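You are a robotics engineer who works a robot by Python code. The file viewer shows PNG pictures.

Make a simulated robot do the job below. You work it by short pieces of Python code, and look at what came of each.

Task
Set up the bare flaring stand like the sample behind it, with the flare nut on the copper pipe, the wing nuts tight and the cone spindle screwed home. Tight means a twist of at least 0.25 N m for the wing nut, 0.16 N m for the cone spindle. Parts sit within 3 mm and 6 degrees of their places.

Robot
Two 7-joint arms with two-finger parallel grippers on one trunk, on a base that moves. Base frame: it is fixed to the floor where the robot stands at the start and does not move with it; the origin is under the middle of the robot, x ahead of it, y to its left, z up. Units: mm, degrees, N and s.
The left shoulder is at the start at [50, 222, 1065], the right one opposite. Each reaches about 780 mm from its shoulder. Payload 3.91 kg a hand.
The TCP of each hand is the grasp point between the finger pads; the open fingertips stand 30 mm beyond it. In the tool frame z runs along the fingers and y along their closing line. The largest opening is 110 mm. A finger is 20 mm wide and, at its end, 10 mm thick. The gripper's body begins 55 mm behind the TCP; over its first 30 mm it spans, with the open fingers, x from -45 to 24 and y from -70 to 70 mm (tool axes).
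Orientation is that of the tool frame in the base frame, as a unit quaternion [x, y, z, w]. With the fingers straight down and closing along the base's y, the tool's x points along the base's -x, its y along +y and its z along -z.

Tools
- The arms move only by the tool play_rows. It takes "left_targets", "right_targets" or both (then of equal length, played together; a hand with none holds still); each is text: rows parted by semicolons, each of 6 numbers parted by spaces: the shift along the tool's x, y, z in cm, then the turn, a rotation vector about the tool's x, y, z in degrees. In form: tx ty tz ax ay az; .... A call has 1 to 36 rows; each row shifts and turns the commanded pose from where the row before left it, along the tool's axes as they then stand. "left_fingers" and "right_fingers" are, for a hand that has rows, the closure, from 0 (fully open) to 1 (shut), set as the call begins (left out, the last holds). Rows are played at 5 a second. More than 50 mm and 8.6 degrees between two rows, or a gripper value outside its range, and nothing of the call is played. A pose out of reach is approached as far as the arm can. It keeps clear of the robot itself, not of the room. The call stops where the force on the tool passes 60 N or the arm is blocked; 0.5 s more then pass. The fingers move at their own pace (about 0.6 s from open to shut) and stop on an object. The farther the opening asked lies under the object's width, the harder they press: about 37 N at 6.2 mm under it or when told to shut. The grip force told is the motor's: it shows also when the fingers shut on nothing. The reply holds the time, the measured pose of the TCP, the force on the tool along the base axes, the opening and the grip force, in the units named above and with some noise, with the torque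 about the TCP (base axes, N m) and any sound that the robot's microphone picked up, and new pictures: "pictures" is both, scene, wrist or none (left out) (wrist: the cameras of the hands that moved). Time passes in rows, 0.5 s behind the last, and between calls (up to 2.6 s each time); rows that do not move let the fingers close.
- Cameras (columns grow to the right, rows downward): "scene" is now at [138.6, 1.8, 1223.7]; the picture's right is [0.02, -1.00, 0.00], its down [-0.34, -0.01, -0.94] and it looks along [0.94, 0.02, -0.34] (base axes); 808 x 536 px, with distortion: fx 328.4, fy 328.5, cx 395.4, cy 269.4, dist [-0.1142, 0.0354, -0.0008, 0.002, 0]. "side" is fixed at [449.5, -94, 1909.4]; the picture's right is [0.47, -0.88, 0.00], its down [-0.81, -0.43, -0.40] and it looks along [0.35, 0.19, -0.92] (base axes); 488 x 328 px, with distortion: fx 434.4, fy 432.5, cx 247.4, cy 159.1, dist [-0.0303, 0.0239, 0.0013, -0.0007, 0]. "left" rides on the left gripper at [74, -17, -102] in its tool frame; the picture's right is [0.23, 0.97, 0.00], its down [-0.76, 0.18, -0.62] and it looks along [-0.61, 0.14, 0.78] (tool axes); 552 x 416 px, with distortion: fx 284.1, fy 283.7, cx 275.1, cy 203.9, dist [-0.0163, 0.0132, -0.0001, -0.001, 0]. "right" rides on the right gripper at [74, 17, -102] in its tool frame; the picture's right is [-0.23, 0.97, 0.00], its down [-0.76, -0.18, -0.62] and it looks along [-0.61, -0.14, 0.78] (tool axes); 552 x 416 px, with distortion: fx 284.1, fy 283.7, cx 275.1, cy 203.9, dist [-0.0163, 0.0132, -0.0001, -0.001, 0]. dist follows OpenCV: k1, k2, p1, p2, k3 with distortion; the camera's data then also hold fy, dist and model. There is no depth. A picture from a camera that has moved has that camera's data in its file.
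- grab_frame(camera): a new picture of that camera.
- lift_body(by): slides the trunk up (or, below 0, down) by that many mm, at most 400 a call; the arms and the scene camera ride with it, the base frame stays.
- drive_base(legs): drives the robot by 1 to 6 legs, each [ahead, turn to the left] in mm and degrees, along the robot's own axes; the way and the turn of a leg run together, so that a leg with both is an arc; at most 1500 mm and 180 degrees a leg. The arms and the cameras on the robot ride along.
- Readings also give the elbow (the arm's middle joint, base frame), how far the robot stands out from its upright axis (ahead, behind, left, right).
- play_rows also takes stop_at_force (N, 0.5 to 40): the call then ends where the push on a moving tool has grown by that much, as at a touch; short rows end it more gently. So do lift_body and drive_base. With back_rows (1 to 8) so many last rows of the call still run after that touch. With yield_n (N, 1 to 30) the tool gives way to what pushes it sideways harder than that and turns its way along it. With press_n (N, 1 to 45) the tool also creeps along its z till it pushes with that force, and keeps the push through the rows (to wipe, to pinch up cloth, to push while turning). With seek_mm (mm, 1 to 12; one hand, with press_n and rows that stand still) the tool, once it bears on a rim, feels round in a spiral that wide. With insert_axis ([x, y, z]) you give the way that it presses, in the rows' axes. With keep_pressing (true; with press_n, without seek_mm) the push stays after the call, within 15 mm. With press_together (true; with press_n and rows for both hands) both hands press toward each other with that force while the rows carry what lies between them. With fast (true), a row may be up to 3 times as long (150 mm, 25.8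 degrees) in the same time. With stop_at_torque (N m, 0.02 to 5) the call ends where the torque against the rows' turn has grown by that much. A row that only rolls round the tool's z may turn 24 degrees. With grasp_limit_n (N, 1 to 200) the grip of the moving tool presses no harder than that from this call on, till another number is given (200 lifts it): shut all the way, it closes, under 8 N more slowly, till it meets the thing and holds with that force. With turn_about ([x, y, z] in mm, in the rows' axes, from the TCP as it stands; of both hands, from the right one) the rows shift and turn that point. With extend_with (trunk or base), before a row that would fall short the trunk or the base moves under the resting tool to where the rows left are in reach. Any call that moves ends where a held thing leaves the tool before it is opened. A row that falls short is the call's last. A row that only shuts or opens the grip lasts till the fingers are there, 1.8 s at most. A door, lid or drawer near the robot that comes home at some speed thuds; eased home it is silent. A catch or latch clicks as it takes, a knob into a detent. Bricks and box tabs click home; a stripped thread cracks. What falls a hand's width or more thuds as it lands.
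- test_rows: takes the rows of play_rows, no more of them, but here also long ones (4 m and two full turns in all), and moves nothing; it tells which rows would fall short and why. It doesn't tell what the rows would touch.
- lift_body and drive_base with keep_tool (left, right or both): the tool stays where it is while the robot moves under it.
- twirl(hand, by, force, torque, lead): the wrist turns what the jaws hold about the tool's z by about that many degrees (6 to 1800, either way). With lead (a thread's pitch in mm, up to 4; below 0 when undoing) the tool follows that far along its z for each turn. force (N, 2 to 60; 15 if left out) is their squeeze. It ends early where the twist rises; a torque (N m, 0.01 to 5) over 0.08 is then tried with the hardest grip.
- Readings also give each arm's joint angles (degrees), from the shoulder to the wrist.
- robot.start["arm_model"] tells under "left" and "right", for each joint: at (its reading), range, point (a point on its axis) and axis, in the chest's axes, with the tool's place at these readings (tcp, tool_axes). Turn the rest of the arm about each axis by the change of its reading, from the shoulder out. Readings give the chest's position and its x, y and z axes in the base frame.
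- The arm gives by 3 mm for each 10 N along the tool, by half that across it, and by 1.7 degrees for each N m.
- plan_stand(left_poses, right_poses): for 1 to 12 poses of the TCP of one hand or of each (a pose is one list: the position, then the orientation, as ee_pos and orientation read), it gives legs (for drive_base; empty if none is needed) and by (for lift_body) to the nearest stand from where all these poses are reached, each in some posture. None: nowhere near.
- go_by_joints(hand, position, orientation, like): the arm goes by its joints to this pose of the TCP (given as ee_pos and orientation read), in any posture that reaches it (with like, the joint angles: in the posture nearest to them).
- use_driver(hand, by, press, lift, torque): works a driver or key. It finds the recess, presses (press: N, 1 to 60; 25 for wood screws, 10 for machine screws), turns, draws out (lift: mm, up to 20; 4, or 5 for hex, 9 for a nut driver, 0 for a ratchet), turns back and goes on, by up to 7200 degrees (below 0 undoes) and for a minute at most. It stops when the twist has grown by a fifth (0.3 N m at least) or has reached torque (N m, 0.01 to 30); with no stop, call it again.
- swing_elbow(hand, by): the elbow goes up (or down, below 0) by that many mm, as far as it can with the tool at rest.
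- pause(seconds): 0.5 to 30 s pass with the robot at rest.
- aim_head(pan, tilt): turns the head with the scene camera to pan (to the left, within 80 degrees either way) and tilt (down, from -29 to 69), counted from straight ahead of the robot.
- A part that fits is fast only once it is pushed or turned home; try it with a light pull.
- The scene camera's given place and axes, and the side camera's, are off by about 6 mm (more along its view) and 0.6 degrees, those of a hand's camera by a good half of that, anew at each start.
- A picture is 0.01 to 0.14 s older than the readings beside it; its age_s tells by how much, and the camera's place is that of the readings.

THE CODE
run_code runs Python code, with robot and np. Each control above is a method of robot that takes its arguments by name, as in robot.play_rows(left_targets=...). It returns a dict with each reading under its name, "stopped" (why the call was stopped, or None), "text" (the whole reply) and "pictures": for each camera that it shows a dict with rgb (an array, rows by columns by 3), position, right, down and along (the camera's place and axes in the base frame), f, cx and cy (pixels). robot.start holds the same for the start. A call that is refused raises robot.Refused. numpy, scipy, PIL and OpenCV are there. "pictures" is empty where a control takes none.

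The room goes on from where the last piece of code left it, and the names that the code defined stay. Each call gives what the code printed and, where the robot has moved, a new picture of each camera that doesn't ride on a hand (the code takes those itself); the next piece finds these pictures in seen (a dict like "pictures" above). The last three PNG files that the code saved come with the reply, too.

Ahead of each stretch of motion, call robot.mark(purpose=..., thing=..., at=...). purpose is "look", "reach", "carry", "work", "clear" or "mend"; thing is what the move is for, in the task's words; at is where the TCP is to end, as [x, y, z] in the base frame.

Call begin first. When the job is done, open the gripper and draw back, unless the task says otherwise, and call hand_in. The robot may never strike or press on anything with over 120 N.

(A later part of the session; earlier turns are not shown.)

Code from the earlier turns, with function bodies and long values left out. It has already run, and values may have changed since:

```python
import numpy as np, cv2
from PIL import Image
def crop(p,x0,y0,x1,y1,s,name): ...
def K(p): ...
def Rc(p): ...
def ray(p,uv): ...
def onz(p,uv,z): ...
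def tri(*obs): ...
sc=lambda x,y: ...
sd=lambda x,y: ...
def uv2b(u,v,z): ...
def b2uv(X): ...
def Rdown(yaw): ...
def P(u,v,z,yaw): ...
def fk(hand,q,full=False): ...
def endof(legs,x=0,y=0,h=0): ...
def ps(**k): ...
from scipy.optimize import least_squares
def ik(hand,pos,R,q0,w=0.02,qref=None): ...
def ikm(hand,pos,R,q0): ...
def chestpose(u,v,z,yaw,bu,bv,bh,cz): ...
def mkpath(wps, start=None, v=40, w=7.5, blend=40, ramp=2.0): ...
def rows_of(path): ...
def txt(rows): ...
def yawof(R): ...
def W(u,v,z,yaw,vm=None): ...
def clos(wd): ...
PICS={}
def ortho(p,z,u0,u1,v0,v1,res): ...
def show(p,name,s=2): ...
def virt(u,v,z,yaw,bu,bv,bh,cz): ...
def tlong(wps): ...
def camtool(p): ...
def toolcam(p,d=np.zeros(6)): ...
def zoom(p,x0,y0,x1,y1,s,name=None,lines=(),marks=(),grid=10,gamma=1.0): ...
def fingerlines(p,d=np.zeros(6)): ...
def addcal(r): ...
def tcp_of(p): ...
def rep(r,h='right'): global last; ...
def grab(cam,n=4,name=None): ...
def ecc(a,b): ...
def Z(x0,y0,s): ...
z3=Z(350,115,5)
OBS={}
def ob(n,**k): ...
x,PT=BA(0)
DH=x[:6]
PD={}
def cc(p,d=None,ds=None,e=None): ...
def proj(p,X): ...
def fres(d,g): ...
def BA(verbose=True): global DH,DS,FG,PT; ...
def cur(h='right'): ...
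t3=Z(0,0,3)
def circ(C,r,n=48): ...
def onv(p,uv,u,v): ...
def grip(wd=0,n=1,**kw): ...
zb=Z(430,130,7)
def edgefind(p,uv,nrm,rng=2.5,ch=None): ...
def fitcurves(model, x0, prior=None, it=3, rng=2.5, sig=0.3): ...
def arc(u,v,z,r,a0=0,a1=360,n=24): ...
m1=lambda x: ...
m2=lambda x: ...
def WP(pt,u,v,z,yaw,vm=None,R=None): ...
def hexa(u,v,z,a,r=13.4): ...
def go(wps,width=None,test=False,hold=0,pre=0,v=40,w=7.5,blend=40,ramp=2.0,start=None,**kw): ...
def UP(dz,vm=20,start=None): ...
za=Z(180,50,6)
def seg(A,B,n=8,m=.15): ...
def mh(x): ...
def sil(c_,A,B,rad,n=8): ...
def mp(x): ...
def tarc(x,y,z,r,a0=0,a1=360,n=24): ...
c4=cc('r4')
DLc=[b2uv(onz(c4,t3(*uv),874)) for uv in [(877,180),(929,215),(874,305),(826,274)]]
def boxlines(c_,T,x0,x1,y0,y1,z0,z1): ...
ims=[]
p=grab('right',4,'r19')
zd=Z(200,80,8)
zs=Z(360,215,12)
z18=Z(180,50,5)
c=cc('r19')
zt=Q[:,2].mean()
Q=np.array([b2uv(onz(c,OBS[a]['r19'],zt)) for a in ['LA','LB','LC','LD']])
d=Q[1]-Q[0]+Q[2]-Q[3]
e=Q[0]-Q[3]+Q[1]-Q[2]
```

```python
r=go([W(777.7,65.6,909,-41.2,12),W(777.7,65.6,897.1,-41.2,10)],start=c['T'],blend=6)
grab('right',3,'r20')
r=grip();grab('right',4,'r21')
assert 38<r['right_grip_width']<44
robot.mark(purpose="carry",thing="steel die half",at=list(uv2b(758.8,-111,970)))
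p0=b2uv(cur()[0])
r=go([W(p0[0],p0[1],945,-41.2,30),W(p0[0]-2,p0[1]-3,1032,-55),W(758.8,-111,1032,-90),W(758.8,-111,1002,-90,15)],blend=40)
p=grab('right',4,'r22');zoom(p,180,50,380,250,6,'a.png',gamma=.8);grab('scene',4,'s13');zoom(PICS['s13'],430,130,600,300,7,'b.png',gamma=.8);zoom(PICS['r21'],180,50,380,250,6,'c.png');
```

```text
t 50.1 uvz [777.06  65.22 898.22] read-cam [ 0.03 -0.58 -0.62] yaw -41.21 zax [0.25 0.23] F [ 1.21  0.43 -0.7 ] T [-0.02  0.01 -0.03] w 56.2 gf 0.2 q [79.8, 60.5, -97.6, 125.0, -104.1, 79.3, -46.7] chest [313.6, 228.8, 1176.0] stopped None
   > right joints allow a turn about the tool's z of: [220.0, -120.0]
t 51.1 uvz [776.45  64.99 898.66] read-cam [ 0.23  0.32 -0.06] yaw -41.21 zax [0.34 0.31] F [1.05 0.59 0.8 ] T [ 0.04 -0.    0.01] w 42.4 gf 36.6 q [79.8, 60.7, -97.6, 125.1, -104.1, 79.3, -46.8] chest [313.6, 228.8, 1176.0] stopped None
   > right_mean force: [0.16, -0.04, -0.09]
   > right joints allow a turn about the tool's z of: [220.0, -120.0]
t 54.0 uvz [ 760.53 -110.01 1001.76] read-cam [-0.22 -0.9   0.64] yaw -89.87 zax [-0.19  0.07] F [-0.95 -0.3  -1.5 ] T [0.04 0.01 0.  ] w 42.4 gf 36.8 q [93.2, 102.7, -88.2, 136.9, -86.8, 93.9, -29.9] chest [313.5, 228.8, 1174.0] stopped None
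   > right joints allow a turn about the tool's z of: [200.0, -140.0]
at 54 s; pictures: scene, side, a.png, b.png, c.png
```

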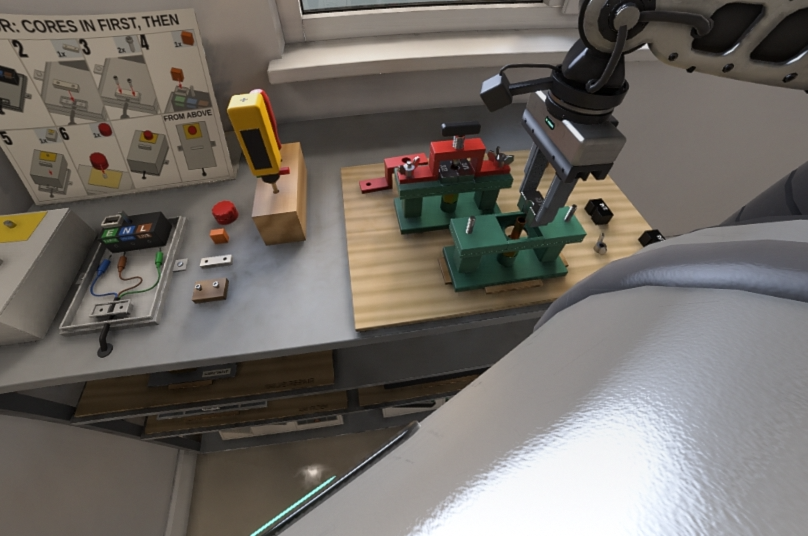

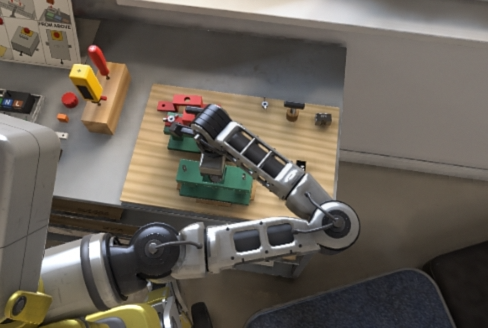

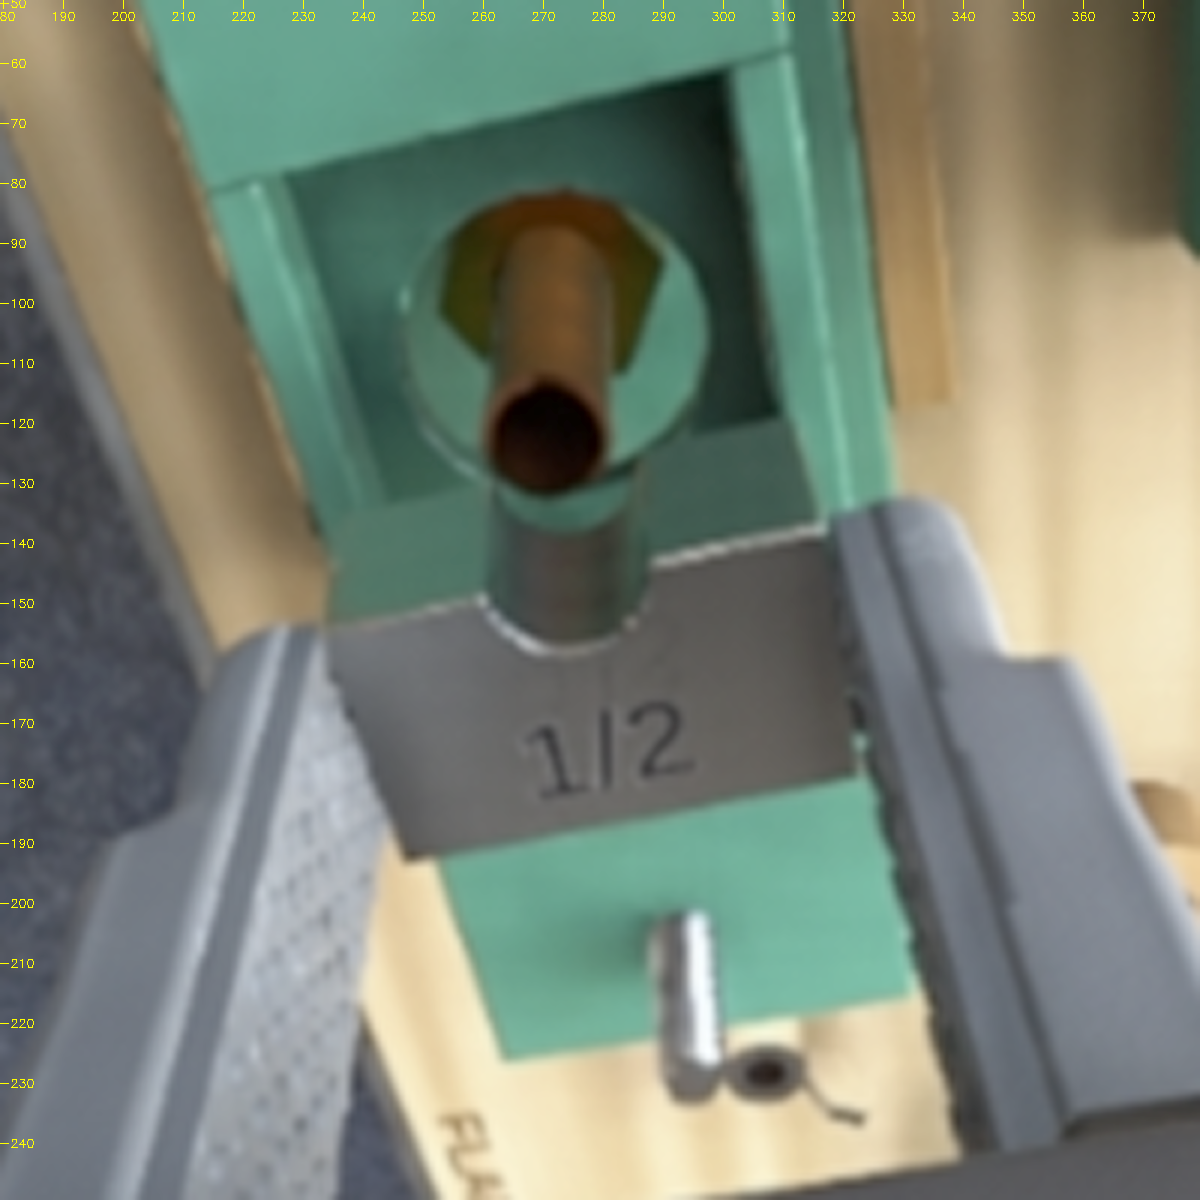

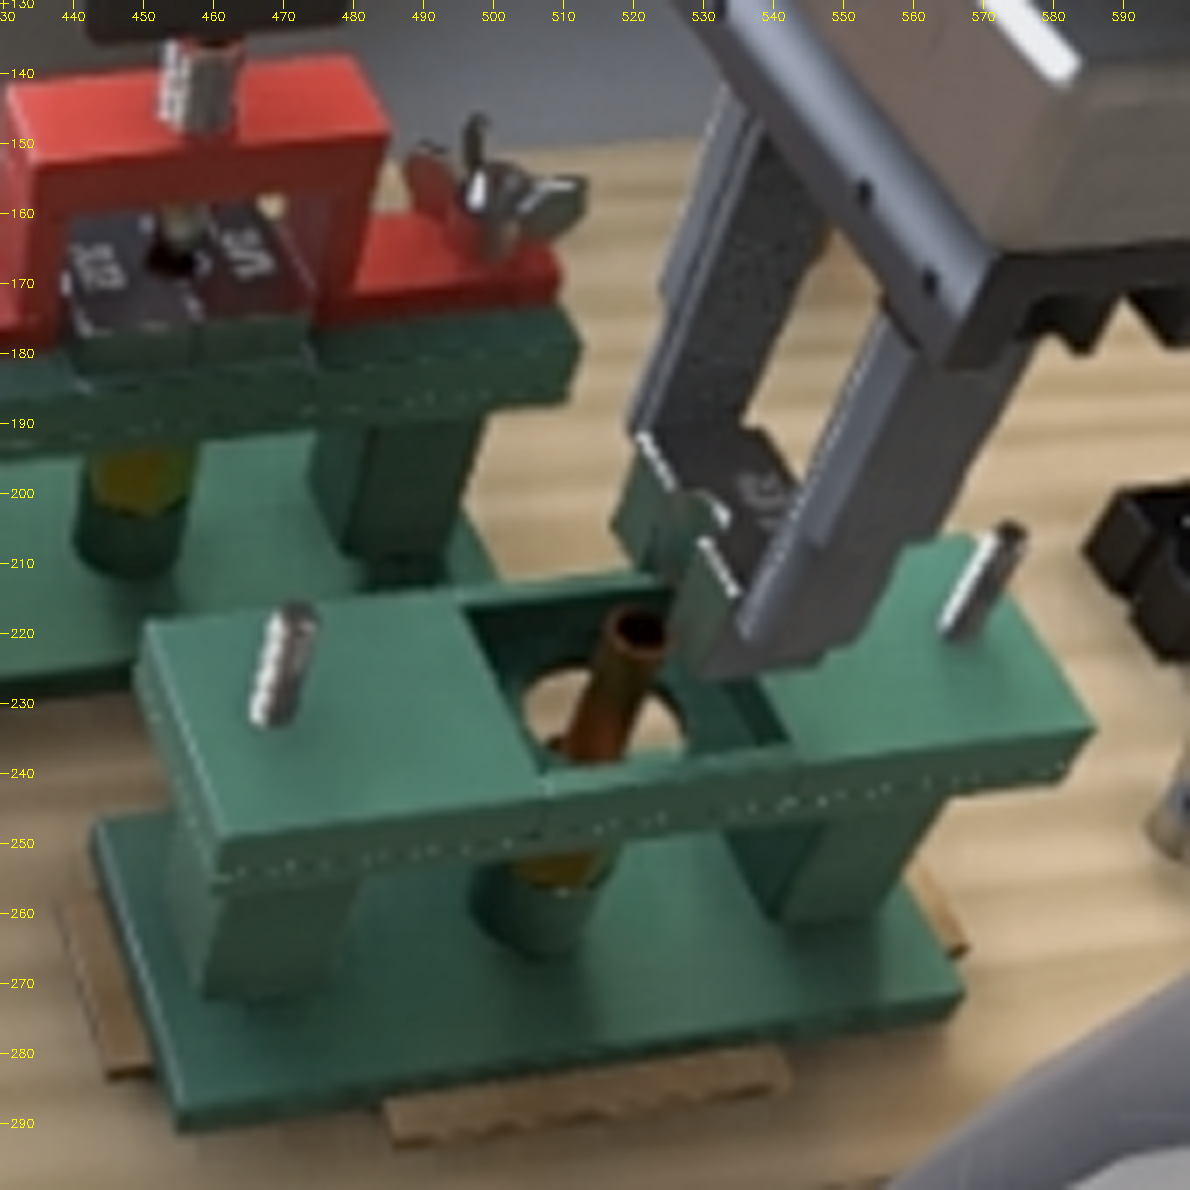

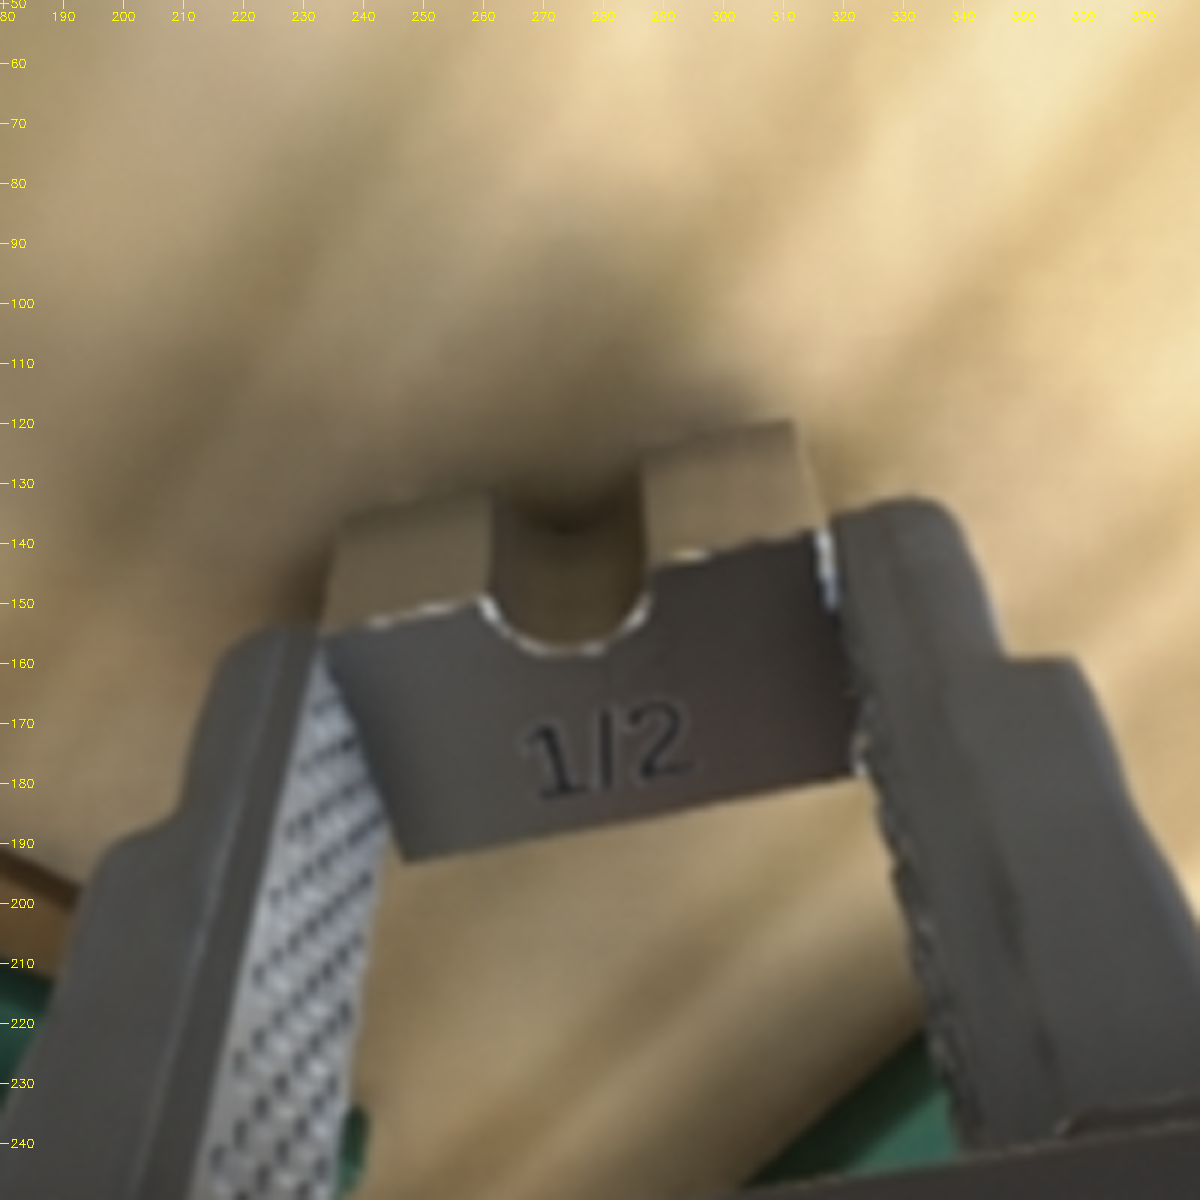

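```python
def locate(n,**k):
    ob(n,**k);names=[a for a in OBS if n in OBS[a] and a in PT];X=np.array([PT[a] for a in names]);U=np.array([OBS[a][n] for a in names])
    s=least_squares(lambda e:np.r_[((proj(cc(n,e=e),X)-U)/.35).ravel(),e/np.array([.8]*3+[.07]*3)],np.zeros(6));PD[n]=s.x
    c_=cc(n);print(n,'corr',b2uv(s.x[:3]),'res',s.fun[:-6]*.35, b2uv(c_['T'][0]) if 'T' in c_ else '');return c_
c=locate('r22',pFL=za(255,184),pBL=za(733,66),tFR=za(502,1064),sR=za(694,1083),w2=za(766,1072))
s13=locate('s13',pFR=zb(793,745),pFL=zb(545,773),pBL=zb(463,604),tFR=zb(1099,727),tFL=zb(221,839),tBL=zb(144,620),sL=zb(299,614),sR=zb(1011,533))
P_,R_=c['T'];ct=toolcam(PICS['r22'],DH)
for zz in (21,22,23):
    Q=np.array([onz(ct,za(*uv),zz) for uv in [(318,634),(828,526),(864,776),(403,865)]]);print(zz,Q.mean(0),np.linalg.norm(Q[1]-Q[0]+Q[2]-Q[3])/2,np.linalg.norm(Q[0]-Q[3]+Q[1]-Q[2])/2,onz(ct,za(795,419),zz+22))
X,e=tri((c,za(828,526)),(s13,zb(638,431)));print('corner',R_.inv().apply(X-P_),e)
X,e=tri((c,za(548,441)),(s13,zb(641,629)));print('pipe',b2uv(X),e)
print('z from poses',cc('r21')['T'][0][2]-876.1,cc('r20')['T'][0][2]-876.1)
```

```text
r22 corr [ 0.07 -0.53  0.12] res [ 0.52 -0.33 -0.36  0.09 -0.56  0.01  0.63  0.28 -0.11  0.21] [ 760.6  -110.54 1001.88]
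s13 corr [ 0.13  0.17 -0.59] res [ 0.21 -0.38 -0.54  0.05 -0.    0.24 -0.18  0.02 -0.1  -0.12  0.36  0.03
  0.24  0.28 -0.05 -0.04] 
21 [ 1.25  0.4  21.  ] 42.17306979854207 24.30521496082068 [13.37 21.13 43.  ]
22 [ 0.65  0.28 22.  ] 42.51181166655271 24.50043892619854 [12.94 21.17 44.  ]
23 [ 0.05  0.16 23.  ] 42.850553534563346 24.6956628915764 [12.52 21.21 45.  ]
corner [12.9  21.66 22.49] [0.15977734091502513, 0.15977734091502457]
pipe [758.67 -97.64 950.08] [0.14560724229627217, 0.1456072422962529]
z from poses 22.556551807065148 22.124639428056298
at 54 s; pictures: none, as the robot has not moved
```

```python
dieT=np.array([0.3,0.0,44.3])
r=go([WP(dieT,758.75,-110.6,952,-90.2,4),WP(dieT,758.75,-110.6,934,-90.2,4),WP(dieT,758.75,-111.0,924.5,-90.2,3)],start=c['T'],stop_at_force=4,ramp=1,blend=2)
p=grab('right',4,'r23');zoom(p,180,50,380,250,6,'a.png',gamma=.8);grab('scene',4,'s14');zoom(PICS['s14'],430,130,600,300,7,'b.png',gamma=.8);
```

```text
t 56.6 uvz [ 757.44 -110.5   971.92] read-cam [ 1.07 -0.42 -0.32] yaw -90.34 zax [ 0.16 -0.01] F [ 0.85  0.02 -2.3 ] T [ 0.01 -0.01 -0.02] w 42.4 gf 37.8 q [89.2, 103.3, -92.1, 137.7, -92.1, 87.9, -29.3] chest [313.5, 228.8, 1174.0] stopped stopped in row 10 (right hand): the force on the tool changed by as much as was asked; the commanded pose now lies on the row's line, as far along as the tool got
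   > right joints allow a turn about the tool's z of: [200.0, -140.0]
   > stopped in row 10 (right hand): the force on the tool changed by as much as was asked; the commanded pose now lies on the row's line, as far along as the tool got
at 57 s; pictures: scene, side, a.png, b.png
```

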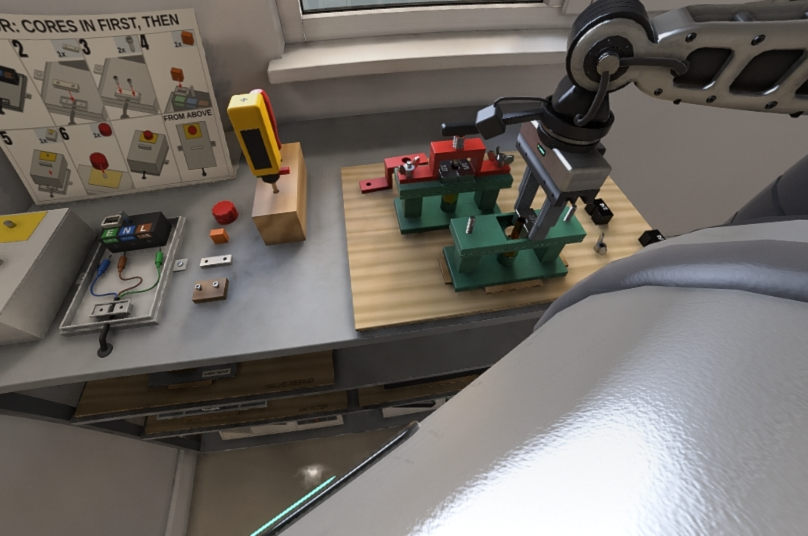

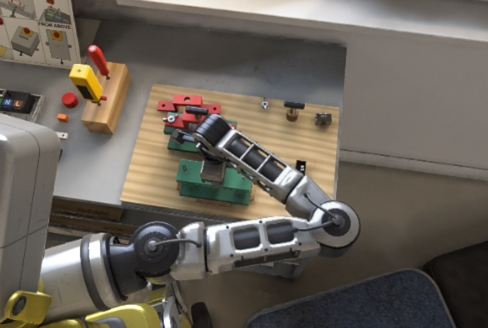

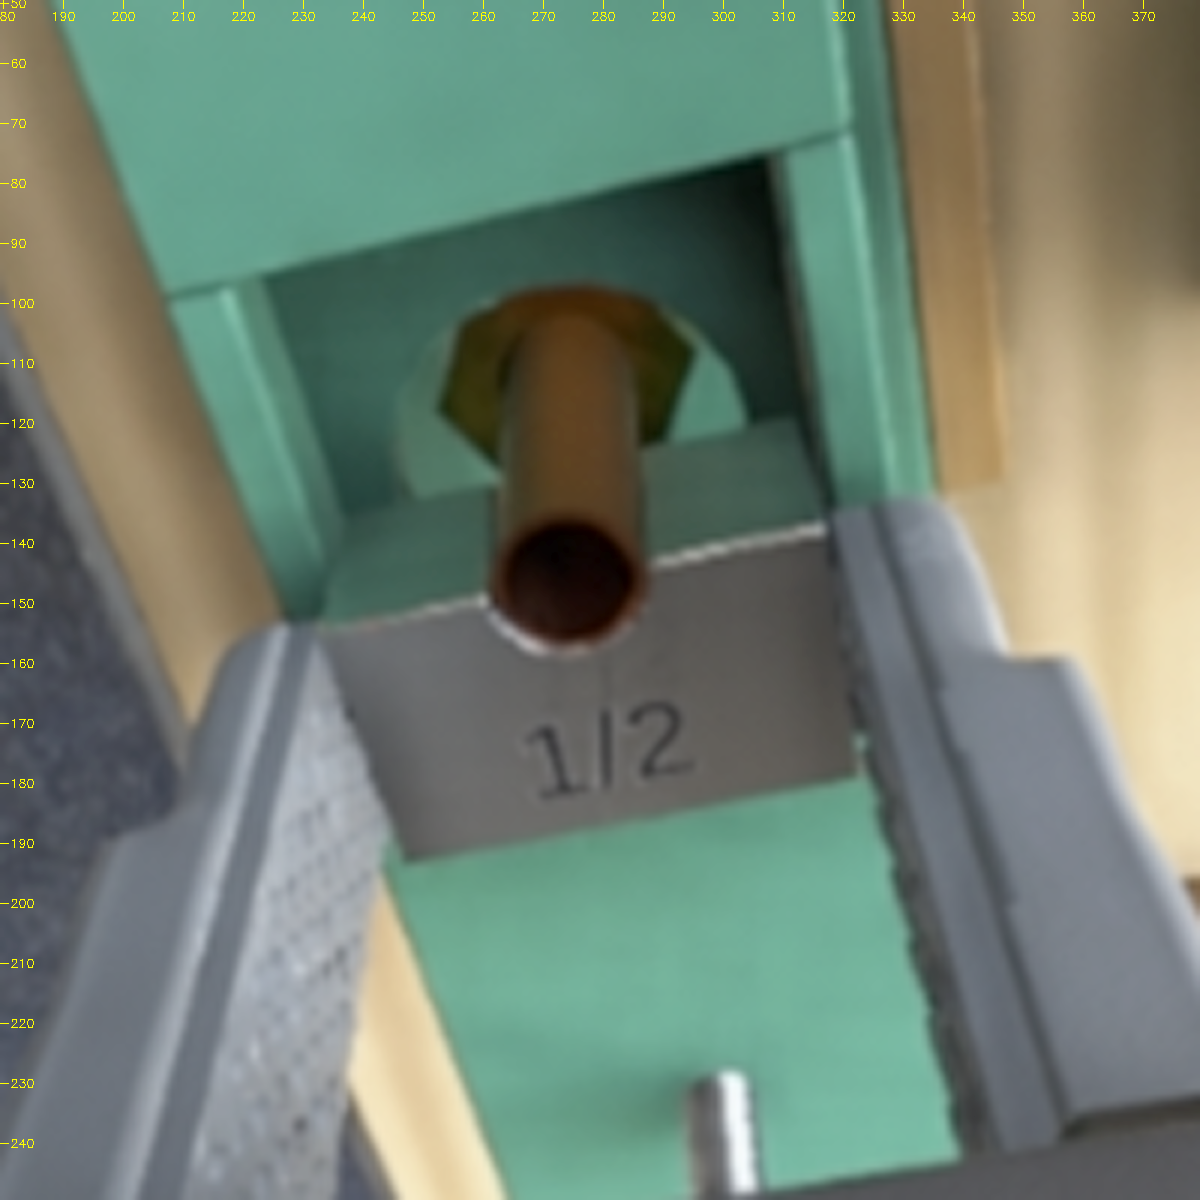

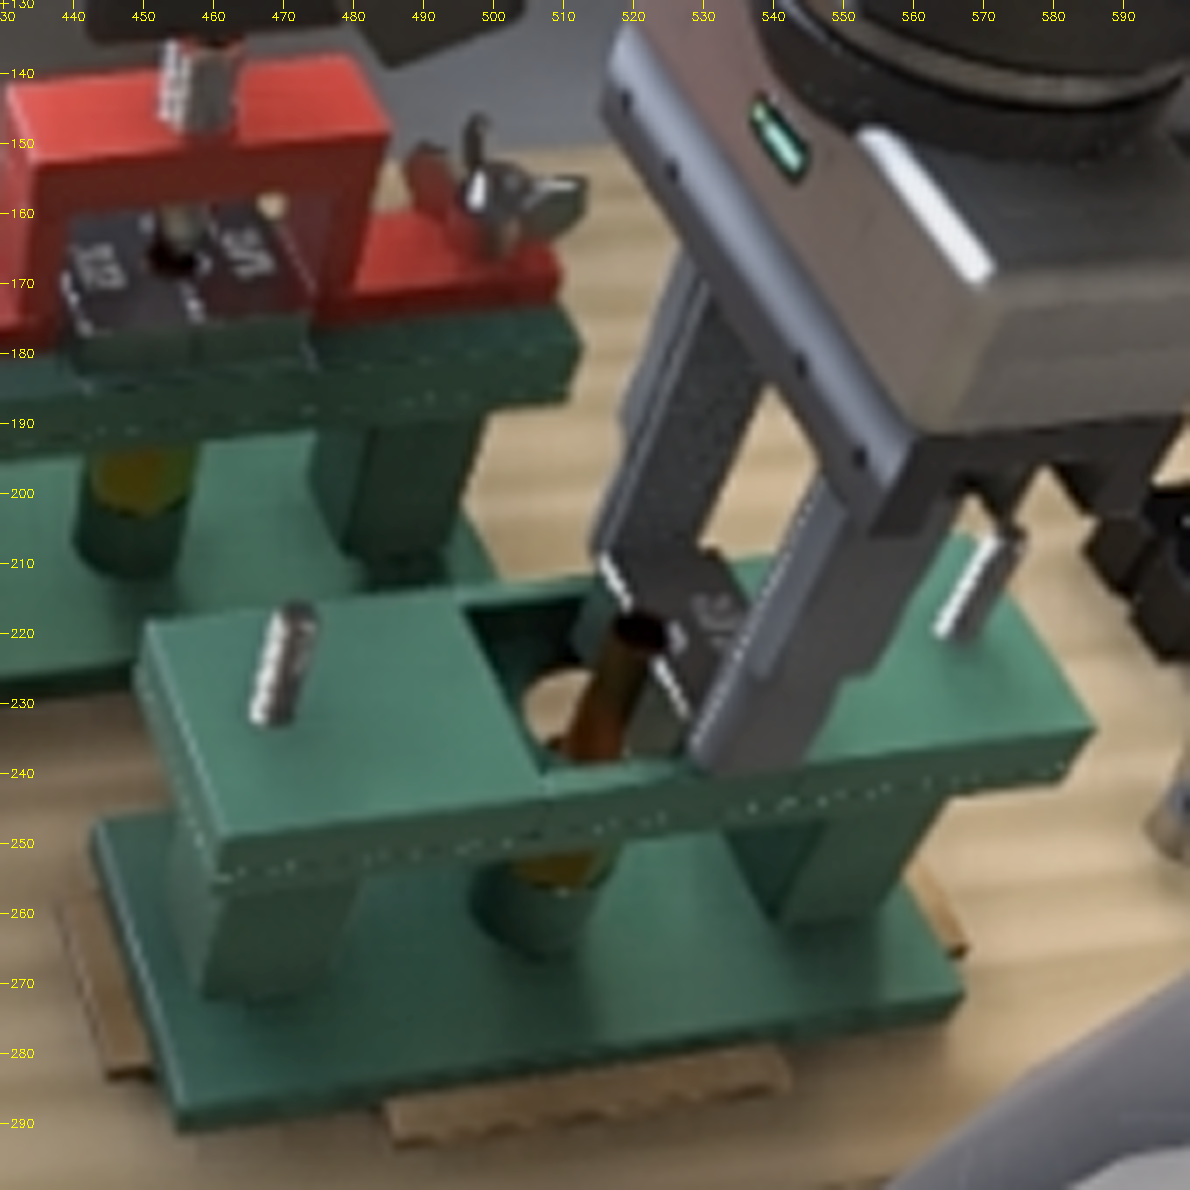

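```python
c7=cc('r7');Q=np.array([b2uv(onz(c7,OBS[a]['r7'],874)) for a in ['dRa','dRb','dRc','dRd']]);d=Q[3]-Q[0]+Q[2]-Q[1];print(Q,Q.mean(0));yw=np.degrees(np.arctan2(d[1],d[0]))-90;print(yw);C=Q.mean(0)
wps=[UP(45,25),W(C[0]-40,C[1]+35,1010,yw+12),W(C[0],C[1],965,yw,30),W(C[0],C[1],922,yw,20)]
t=go(wps,test=True,blend=25)
if 'every row' in t['text']:
    robot.mark(purpose="clear",thing="steel die half",at=list(uv2b(758,-111,1000)))
    r=go([UP(32)],width=56,pre=1);grab('right',4,'r24')
    robot.mark(purpose="reach",thing="second steel die half",at=list(uv2b(C[0],C[1],895)))
    r=go([W(775,-135,1030,-98,30)]+wps[1:],blend=30)
    p=grab('right',4,'r25');grab('scene',4,'s15');zoom(p,200,80,360,220,8,'a.png');show(p,'b.png',2);zoom(PICS['r24'],180,50,380,250,6,'c.png',gamma=.8)
```

```text
[[ 976.9  -334.47  874.  ]
 [1001.08 -331.4   874.  ]
 [1005.88 -373.16  874.  ]
 [ 981.3  -376.23  874.  ]] [ 991.29 -353.82  874.  ]
-173.70795474256488
18 every row is in reach
t 57.8 uvz [ 757.73 -109.58 1005.07] read-cam [ 0.1  -0.57  0.53] yaw -90.29 zax [ 0.16 -0.01] F [-0.88  0.2   0.3 ] T [-0.02  0.03  0.02] w 56.5 gf 0.1 q [91.8, 103.2, -86.4, 137.6, -86.5, 93.8, -29.2] chest [313.4, 228.8, 1174.0] stopped None
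   > right joints allow a turn about the tool's z of: [200.0, -140.0]
t 61.6 uvz [ 990.49 -357.04  921.85] read-cam [0.13 0.11 0.55] yaw -173.65 zax [-0.1 -0. ] F [-0.28  0.1  -0.2 ] T [ 0.01  0.02 -0.02] w 56.5 gf 0.1 q [76.7, 76.8, -87.2, 40.7, -84.3, 81.2, -17.0] chest [313.3, 228.8, 1173.6] stopped None
   > right joints allow a turn about the tool's z of: [190.0, -150.0]
at 62 s; pictures: scene, side, a.png, b.png, c.png
```

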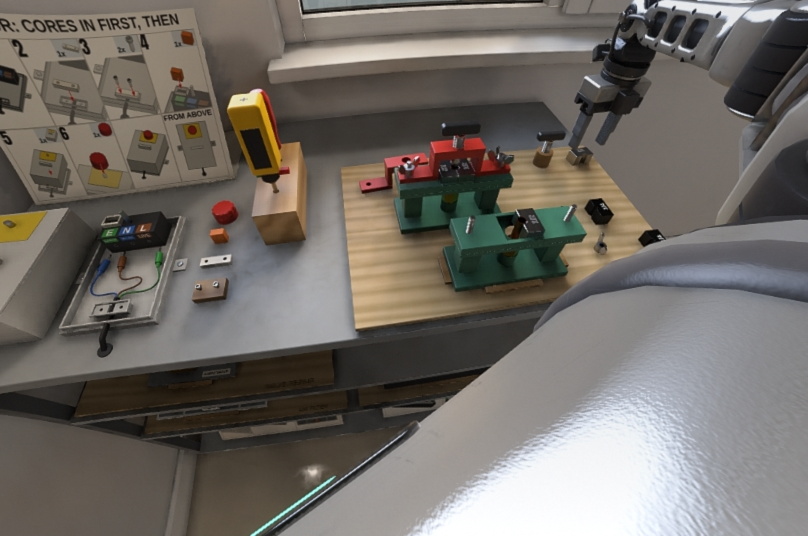

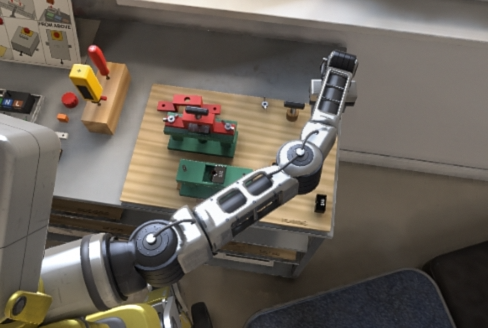

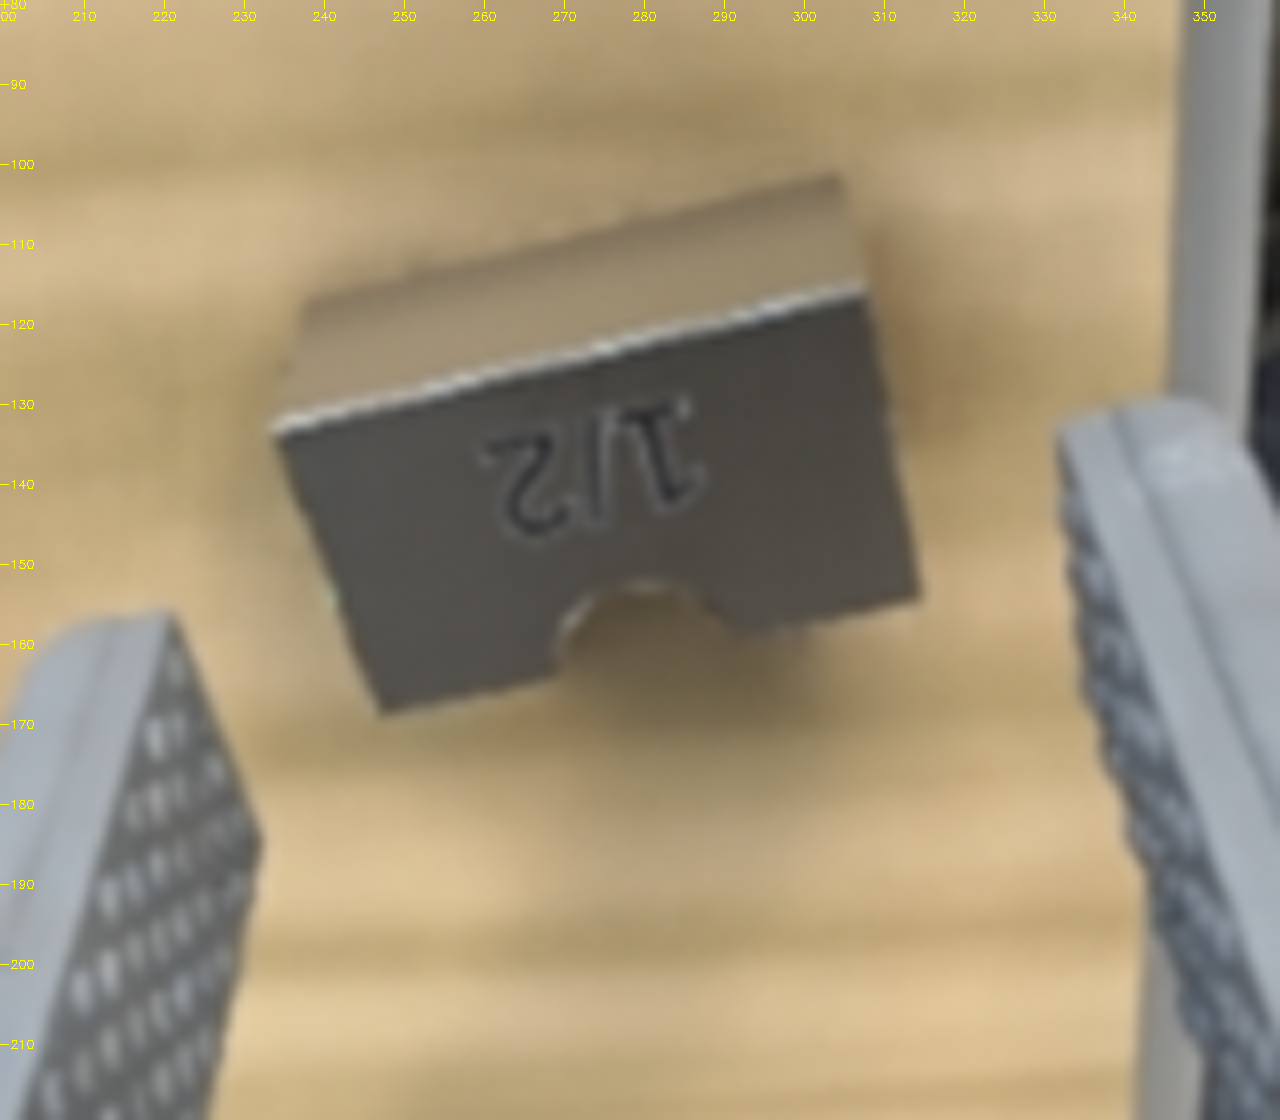

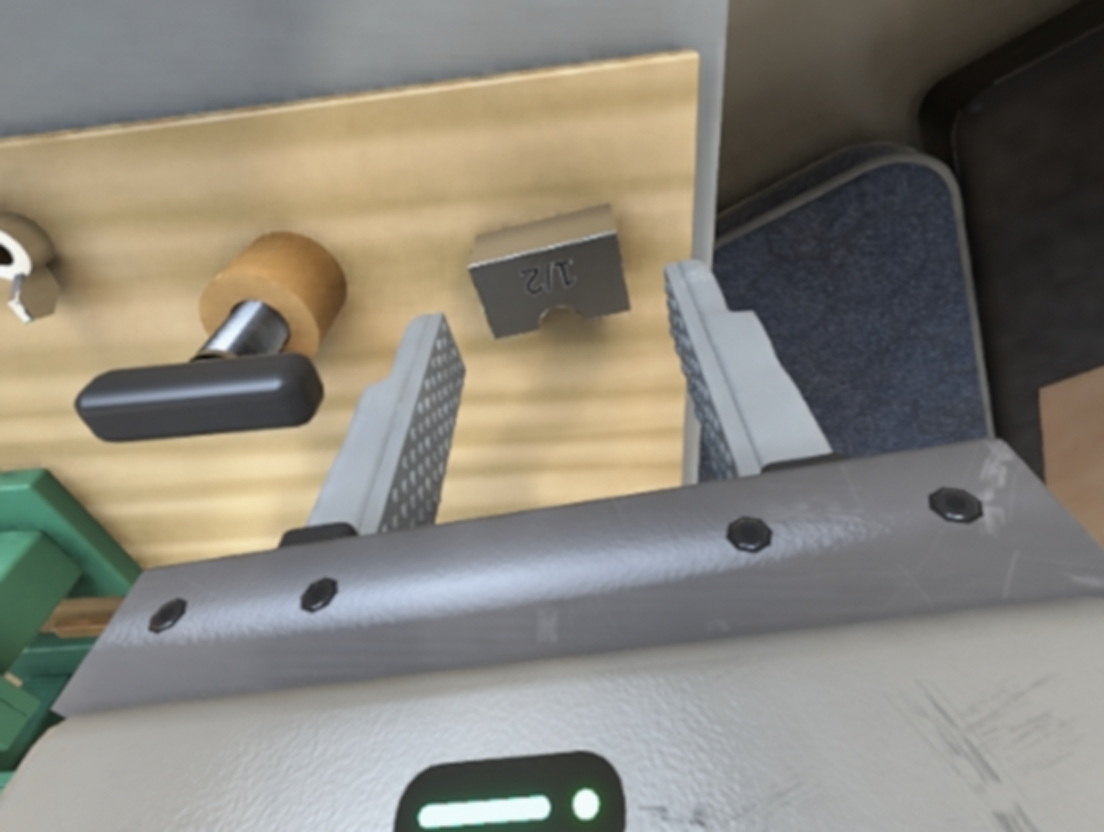

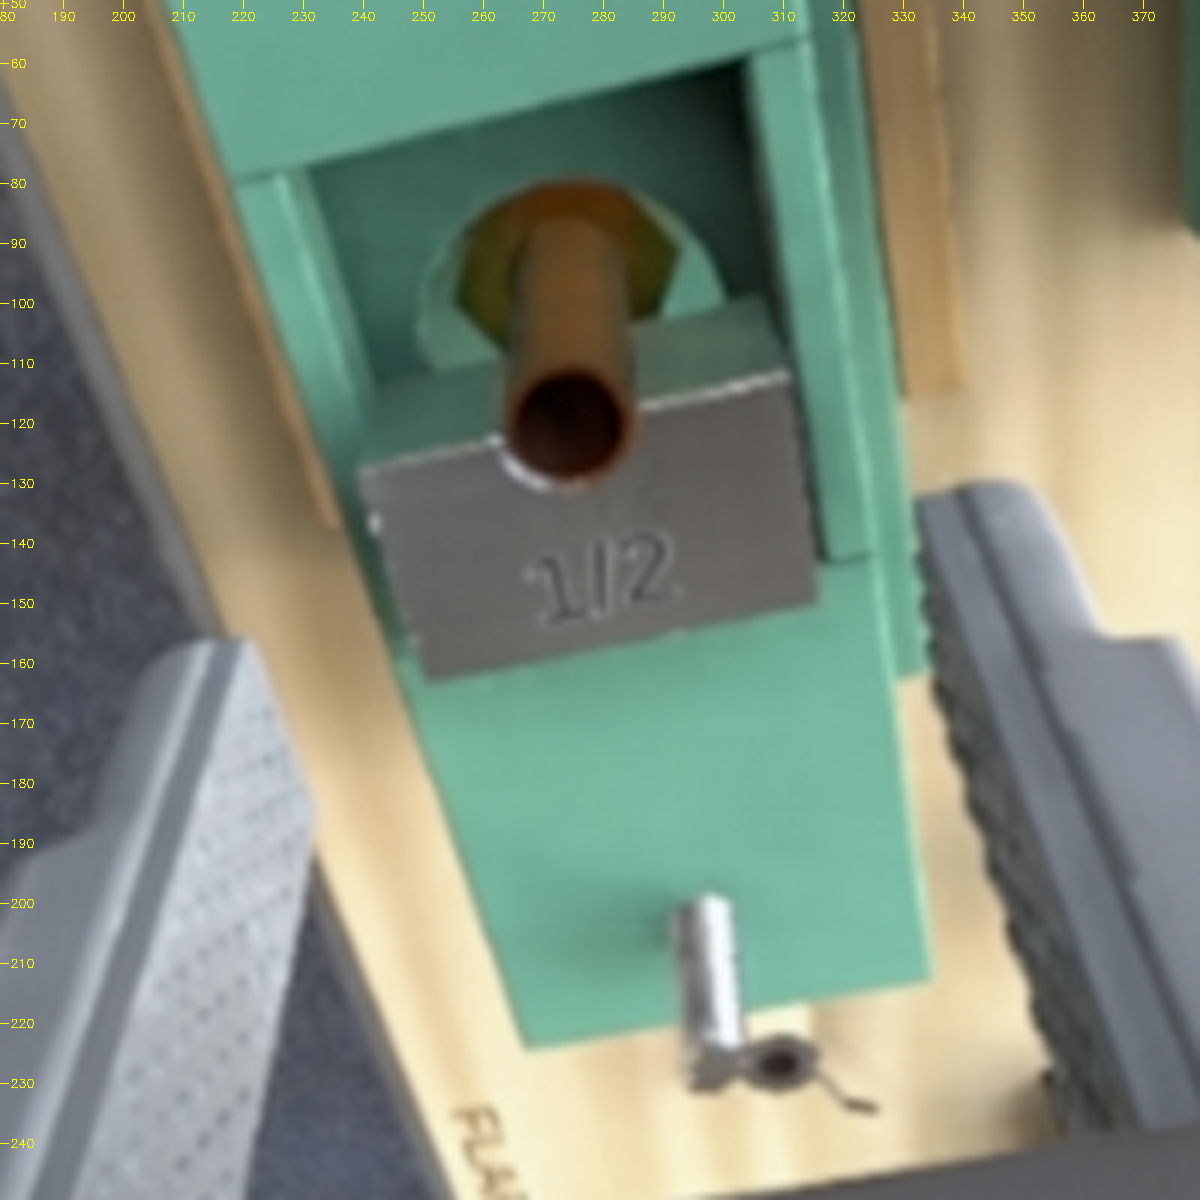

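```python
t2=Z(0,0,2)
ob('r25',dRb=zd(270,424),dRc=zd(867,285),dRd=zd(926,601),dRa=zd(381,720),dRb0=zd(301,298),bdBR=t2(699,53))
ob('r24',pFL=za(281,174),pBL=za(751,55),pBR=za(826,562),tFR=za(523,1052),tBR=za(934,980),sR=za(714,1071),w2=za(780,1062))
for a in ['dRa','dRb','dRc','dRd']: OBS[a].pop('s3',None)
BA(False)
for a in ['sock','pFL','pFR','pBL','pBR','sL','sR','dRa','dRb','dRc','dRd','dRb0','bdBR']: print(a,b2uv(PT[a]))
c=cc('r25');print(b2uv(c['T'][0]),PD['r25'])
for zt in (873,874,875,876,877):
    Q=np.array([b2uv(onz(c,OBS[a]['r25'],zt)) for a in ['dRb','dRc','dRd','dRa']]);d=Q[1]-Q[0]+Q[2]-Q[3];e=Q[0]-Q[3]+Q[1]-Q[2]
    print(Q.mean(0),np.linalg.norm(d)/2,np.linalg.norm(e)/2,np.degrees(np.arctan2(d[1],d[0]))-90,np.degrees(np.arctan2(e[1],e[0]))-180)
c24=cc('r24');Q=np.array([b2uv(onz(c24,za(*uv),949.3)) for uv in [(357,468),(792,373),(822,604),(425,685)]]);print(Q,Q.mean(0))
```

```text
cost 130.16978037456795 rms 0.2827954450314603 finger [-0.18  0.41 -0.59  0.28  0.15  0.69 -0.21 -0.03  0.06  0.13  0.65 -1.66
  0.25 -0.8   1.09 -0.25 -0.28 -0.22 -0.85  0.47 -0.17  0.05]
[ 2.06 -1.44 -1.2   0.17 -0.16 -0.01  3.8   4.35 10.57  0.26 -0.3   0.45
  0.94 -0.17  0.05] [0.32 0.2  0.67 0.07 0.09 0.07 1.02 1.38 1.08 0.14 0.1  0.11 0.15 0.09
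 0.49]
sock [758.57 -97.9  886.38]
pFL [736.57 -72.13 937.62]
pFR [ 736.08 -124.24  937.55]
pBL [781.42 -72.07 937.88]
pBR [ 781.15 -124.16  937.56]
sL [758.46 -25.58 965.78]
sR [ 758.44 -170.01  965.01]
dRa [ 976.82 -335.31  874.28]
dRb [1001.44 -332.07  873.84]
dRc [1006.6  -374.53  873.42]
dRd [ 981.78 -377.72  873.51]
dRb0 [1001.68 -332.03  851.5 ]
bdBR [1042.92 -399.96  850.54]
[ 990.46 -356.76  921.33] [-0.12  0.26 -0.52 -0.    0.   -0.  ]
[ 991.2  -354.87  873.  ] 43.01120398798182 25.379379870990352 -172.75227259397002 -172.40490451124856
[ 991.71 -354.93  874.  ] 42.727491737426334 25.21197137475502 -172.75227259397005 -172.4049045112486
[ 992.21 -355.    875.  ] 42.44377948687089 25.044562878519688 -172.7522725939699 -172.40490451124867
[ 992.72 -355.06  876.  ] 42.160067236315264 24.87715438228408 -172.7522725939701 -172.40490451124862
[ 993.22 -355.12  877.  ] 41.87635498575977 24.709745886048804 -172.7522725939702 -172.40490451124867
[[ 737.19  -97.19  949.3 ]
 [ 780.15  -97.61  949.3 ]
 [ 779.41 -122.51  949.3 ]
 [ 736.69 -122.3   949.3 ]] [ 758.36 -109.9   949.3 ]
at 62 s; pictures: none, as the robot has not moved
```

```python
r=go([W(991.8,-355,908,-172.6,12),W(991.8,-355,895.2,-172.6,10)],start=c['T'],blend=6)
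grab('right',3,'r26')
r=grip();grab('right',4,'r27')
assert 38<r['right_grip_width']<44
robot.mark(purpose="carry",thing="second steel die half",at=list(uv2b(758.8,-85.5,971)))
p0=b2uv(cur()[0])
r=go([W(p0[0],p0[1],960,-172.6,30),W(p0[0]-45,p0[1]+30,1020,-160),W(770,-140,1032,-98),W(758.3,-84,1030,-90.2,25),W(758.3,-84,1002,-90.2,15)],blend=40)
p=grab('right',4,'r28');zoom(p,180,50,380,250,6,'a.png',gamma=.8);grab('scene',4,'s16');zoom(PICS['s16'],430,130,600,300,7,'b.png',gamma=.8);zoom(PICS['r27'],180,50,380,250,6,'c.png');
```

```text
t 62.9 uvz [ 991.52 -353.27  894.92] read-cam [0.54 0.17 0.08] yaw -172.66 zax [-0.01  0.04] F [-0.63  0.32 -0.7 ] T [0.01 0.04 0.02] w 56.5 gf 0.1 q [72.4, 74.9, -87.5, 38.3, -81.3, 77.5, -18.9] chest [313.4, 228.8, 1173.6] stopped None
   > right joints allow a turn about the tool's z of: [190.0, -150.0]
t 63.8 uvz [ 991.56 -353.44  894.92] read-cam [0.56 0.21 0.08] yaw -172.73 zax [-0.01  0.06] F [ 0.06 -0.13 -0.2 ] T [-0.01 -0.02  0.02] w 43.0 gf 36.5 q [72.4, 74.8, -87.5, 38.2, -81.3, 77.5, -19.0] chest [313.4, 228.8, 1173.6] stopped None
   > right_mean force: [0.44, -0.1, -0.04]
   > right joints allow a turn about the tool's z of: [190.0, -150.0]
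t 68.1 uvz [ 759.06  -83.23 1001.64] read-cam [ 0.2   0.01 -0.04] yaw -90.12 zax [ 0.03 -0.28] F [-0.95  0.01 -2.6 ] T [-0.05 -0.03  0.  ] w 43.0 gf 37.0 q [84.1, 97.3, -81.4, 138.3, -87.5, 91.4, -22.8] chest [313.1, 228.9, 1178.9] stopped None
   > right joints allow a turn about the tool's z of: [190.0, -140.0]
at 68 s; pictures: scene, side, a.png, b.png, c.png
```

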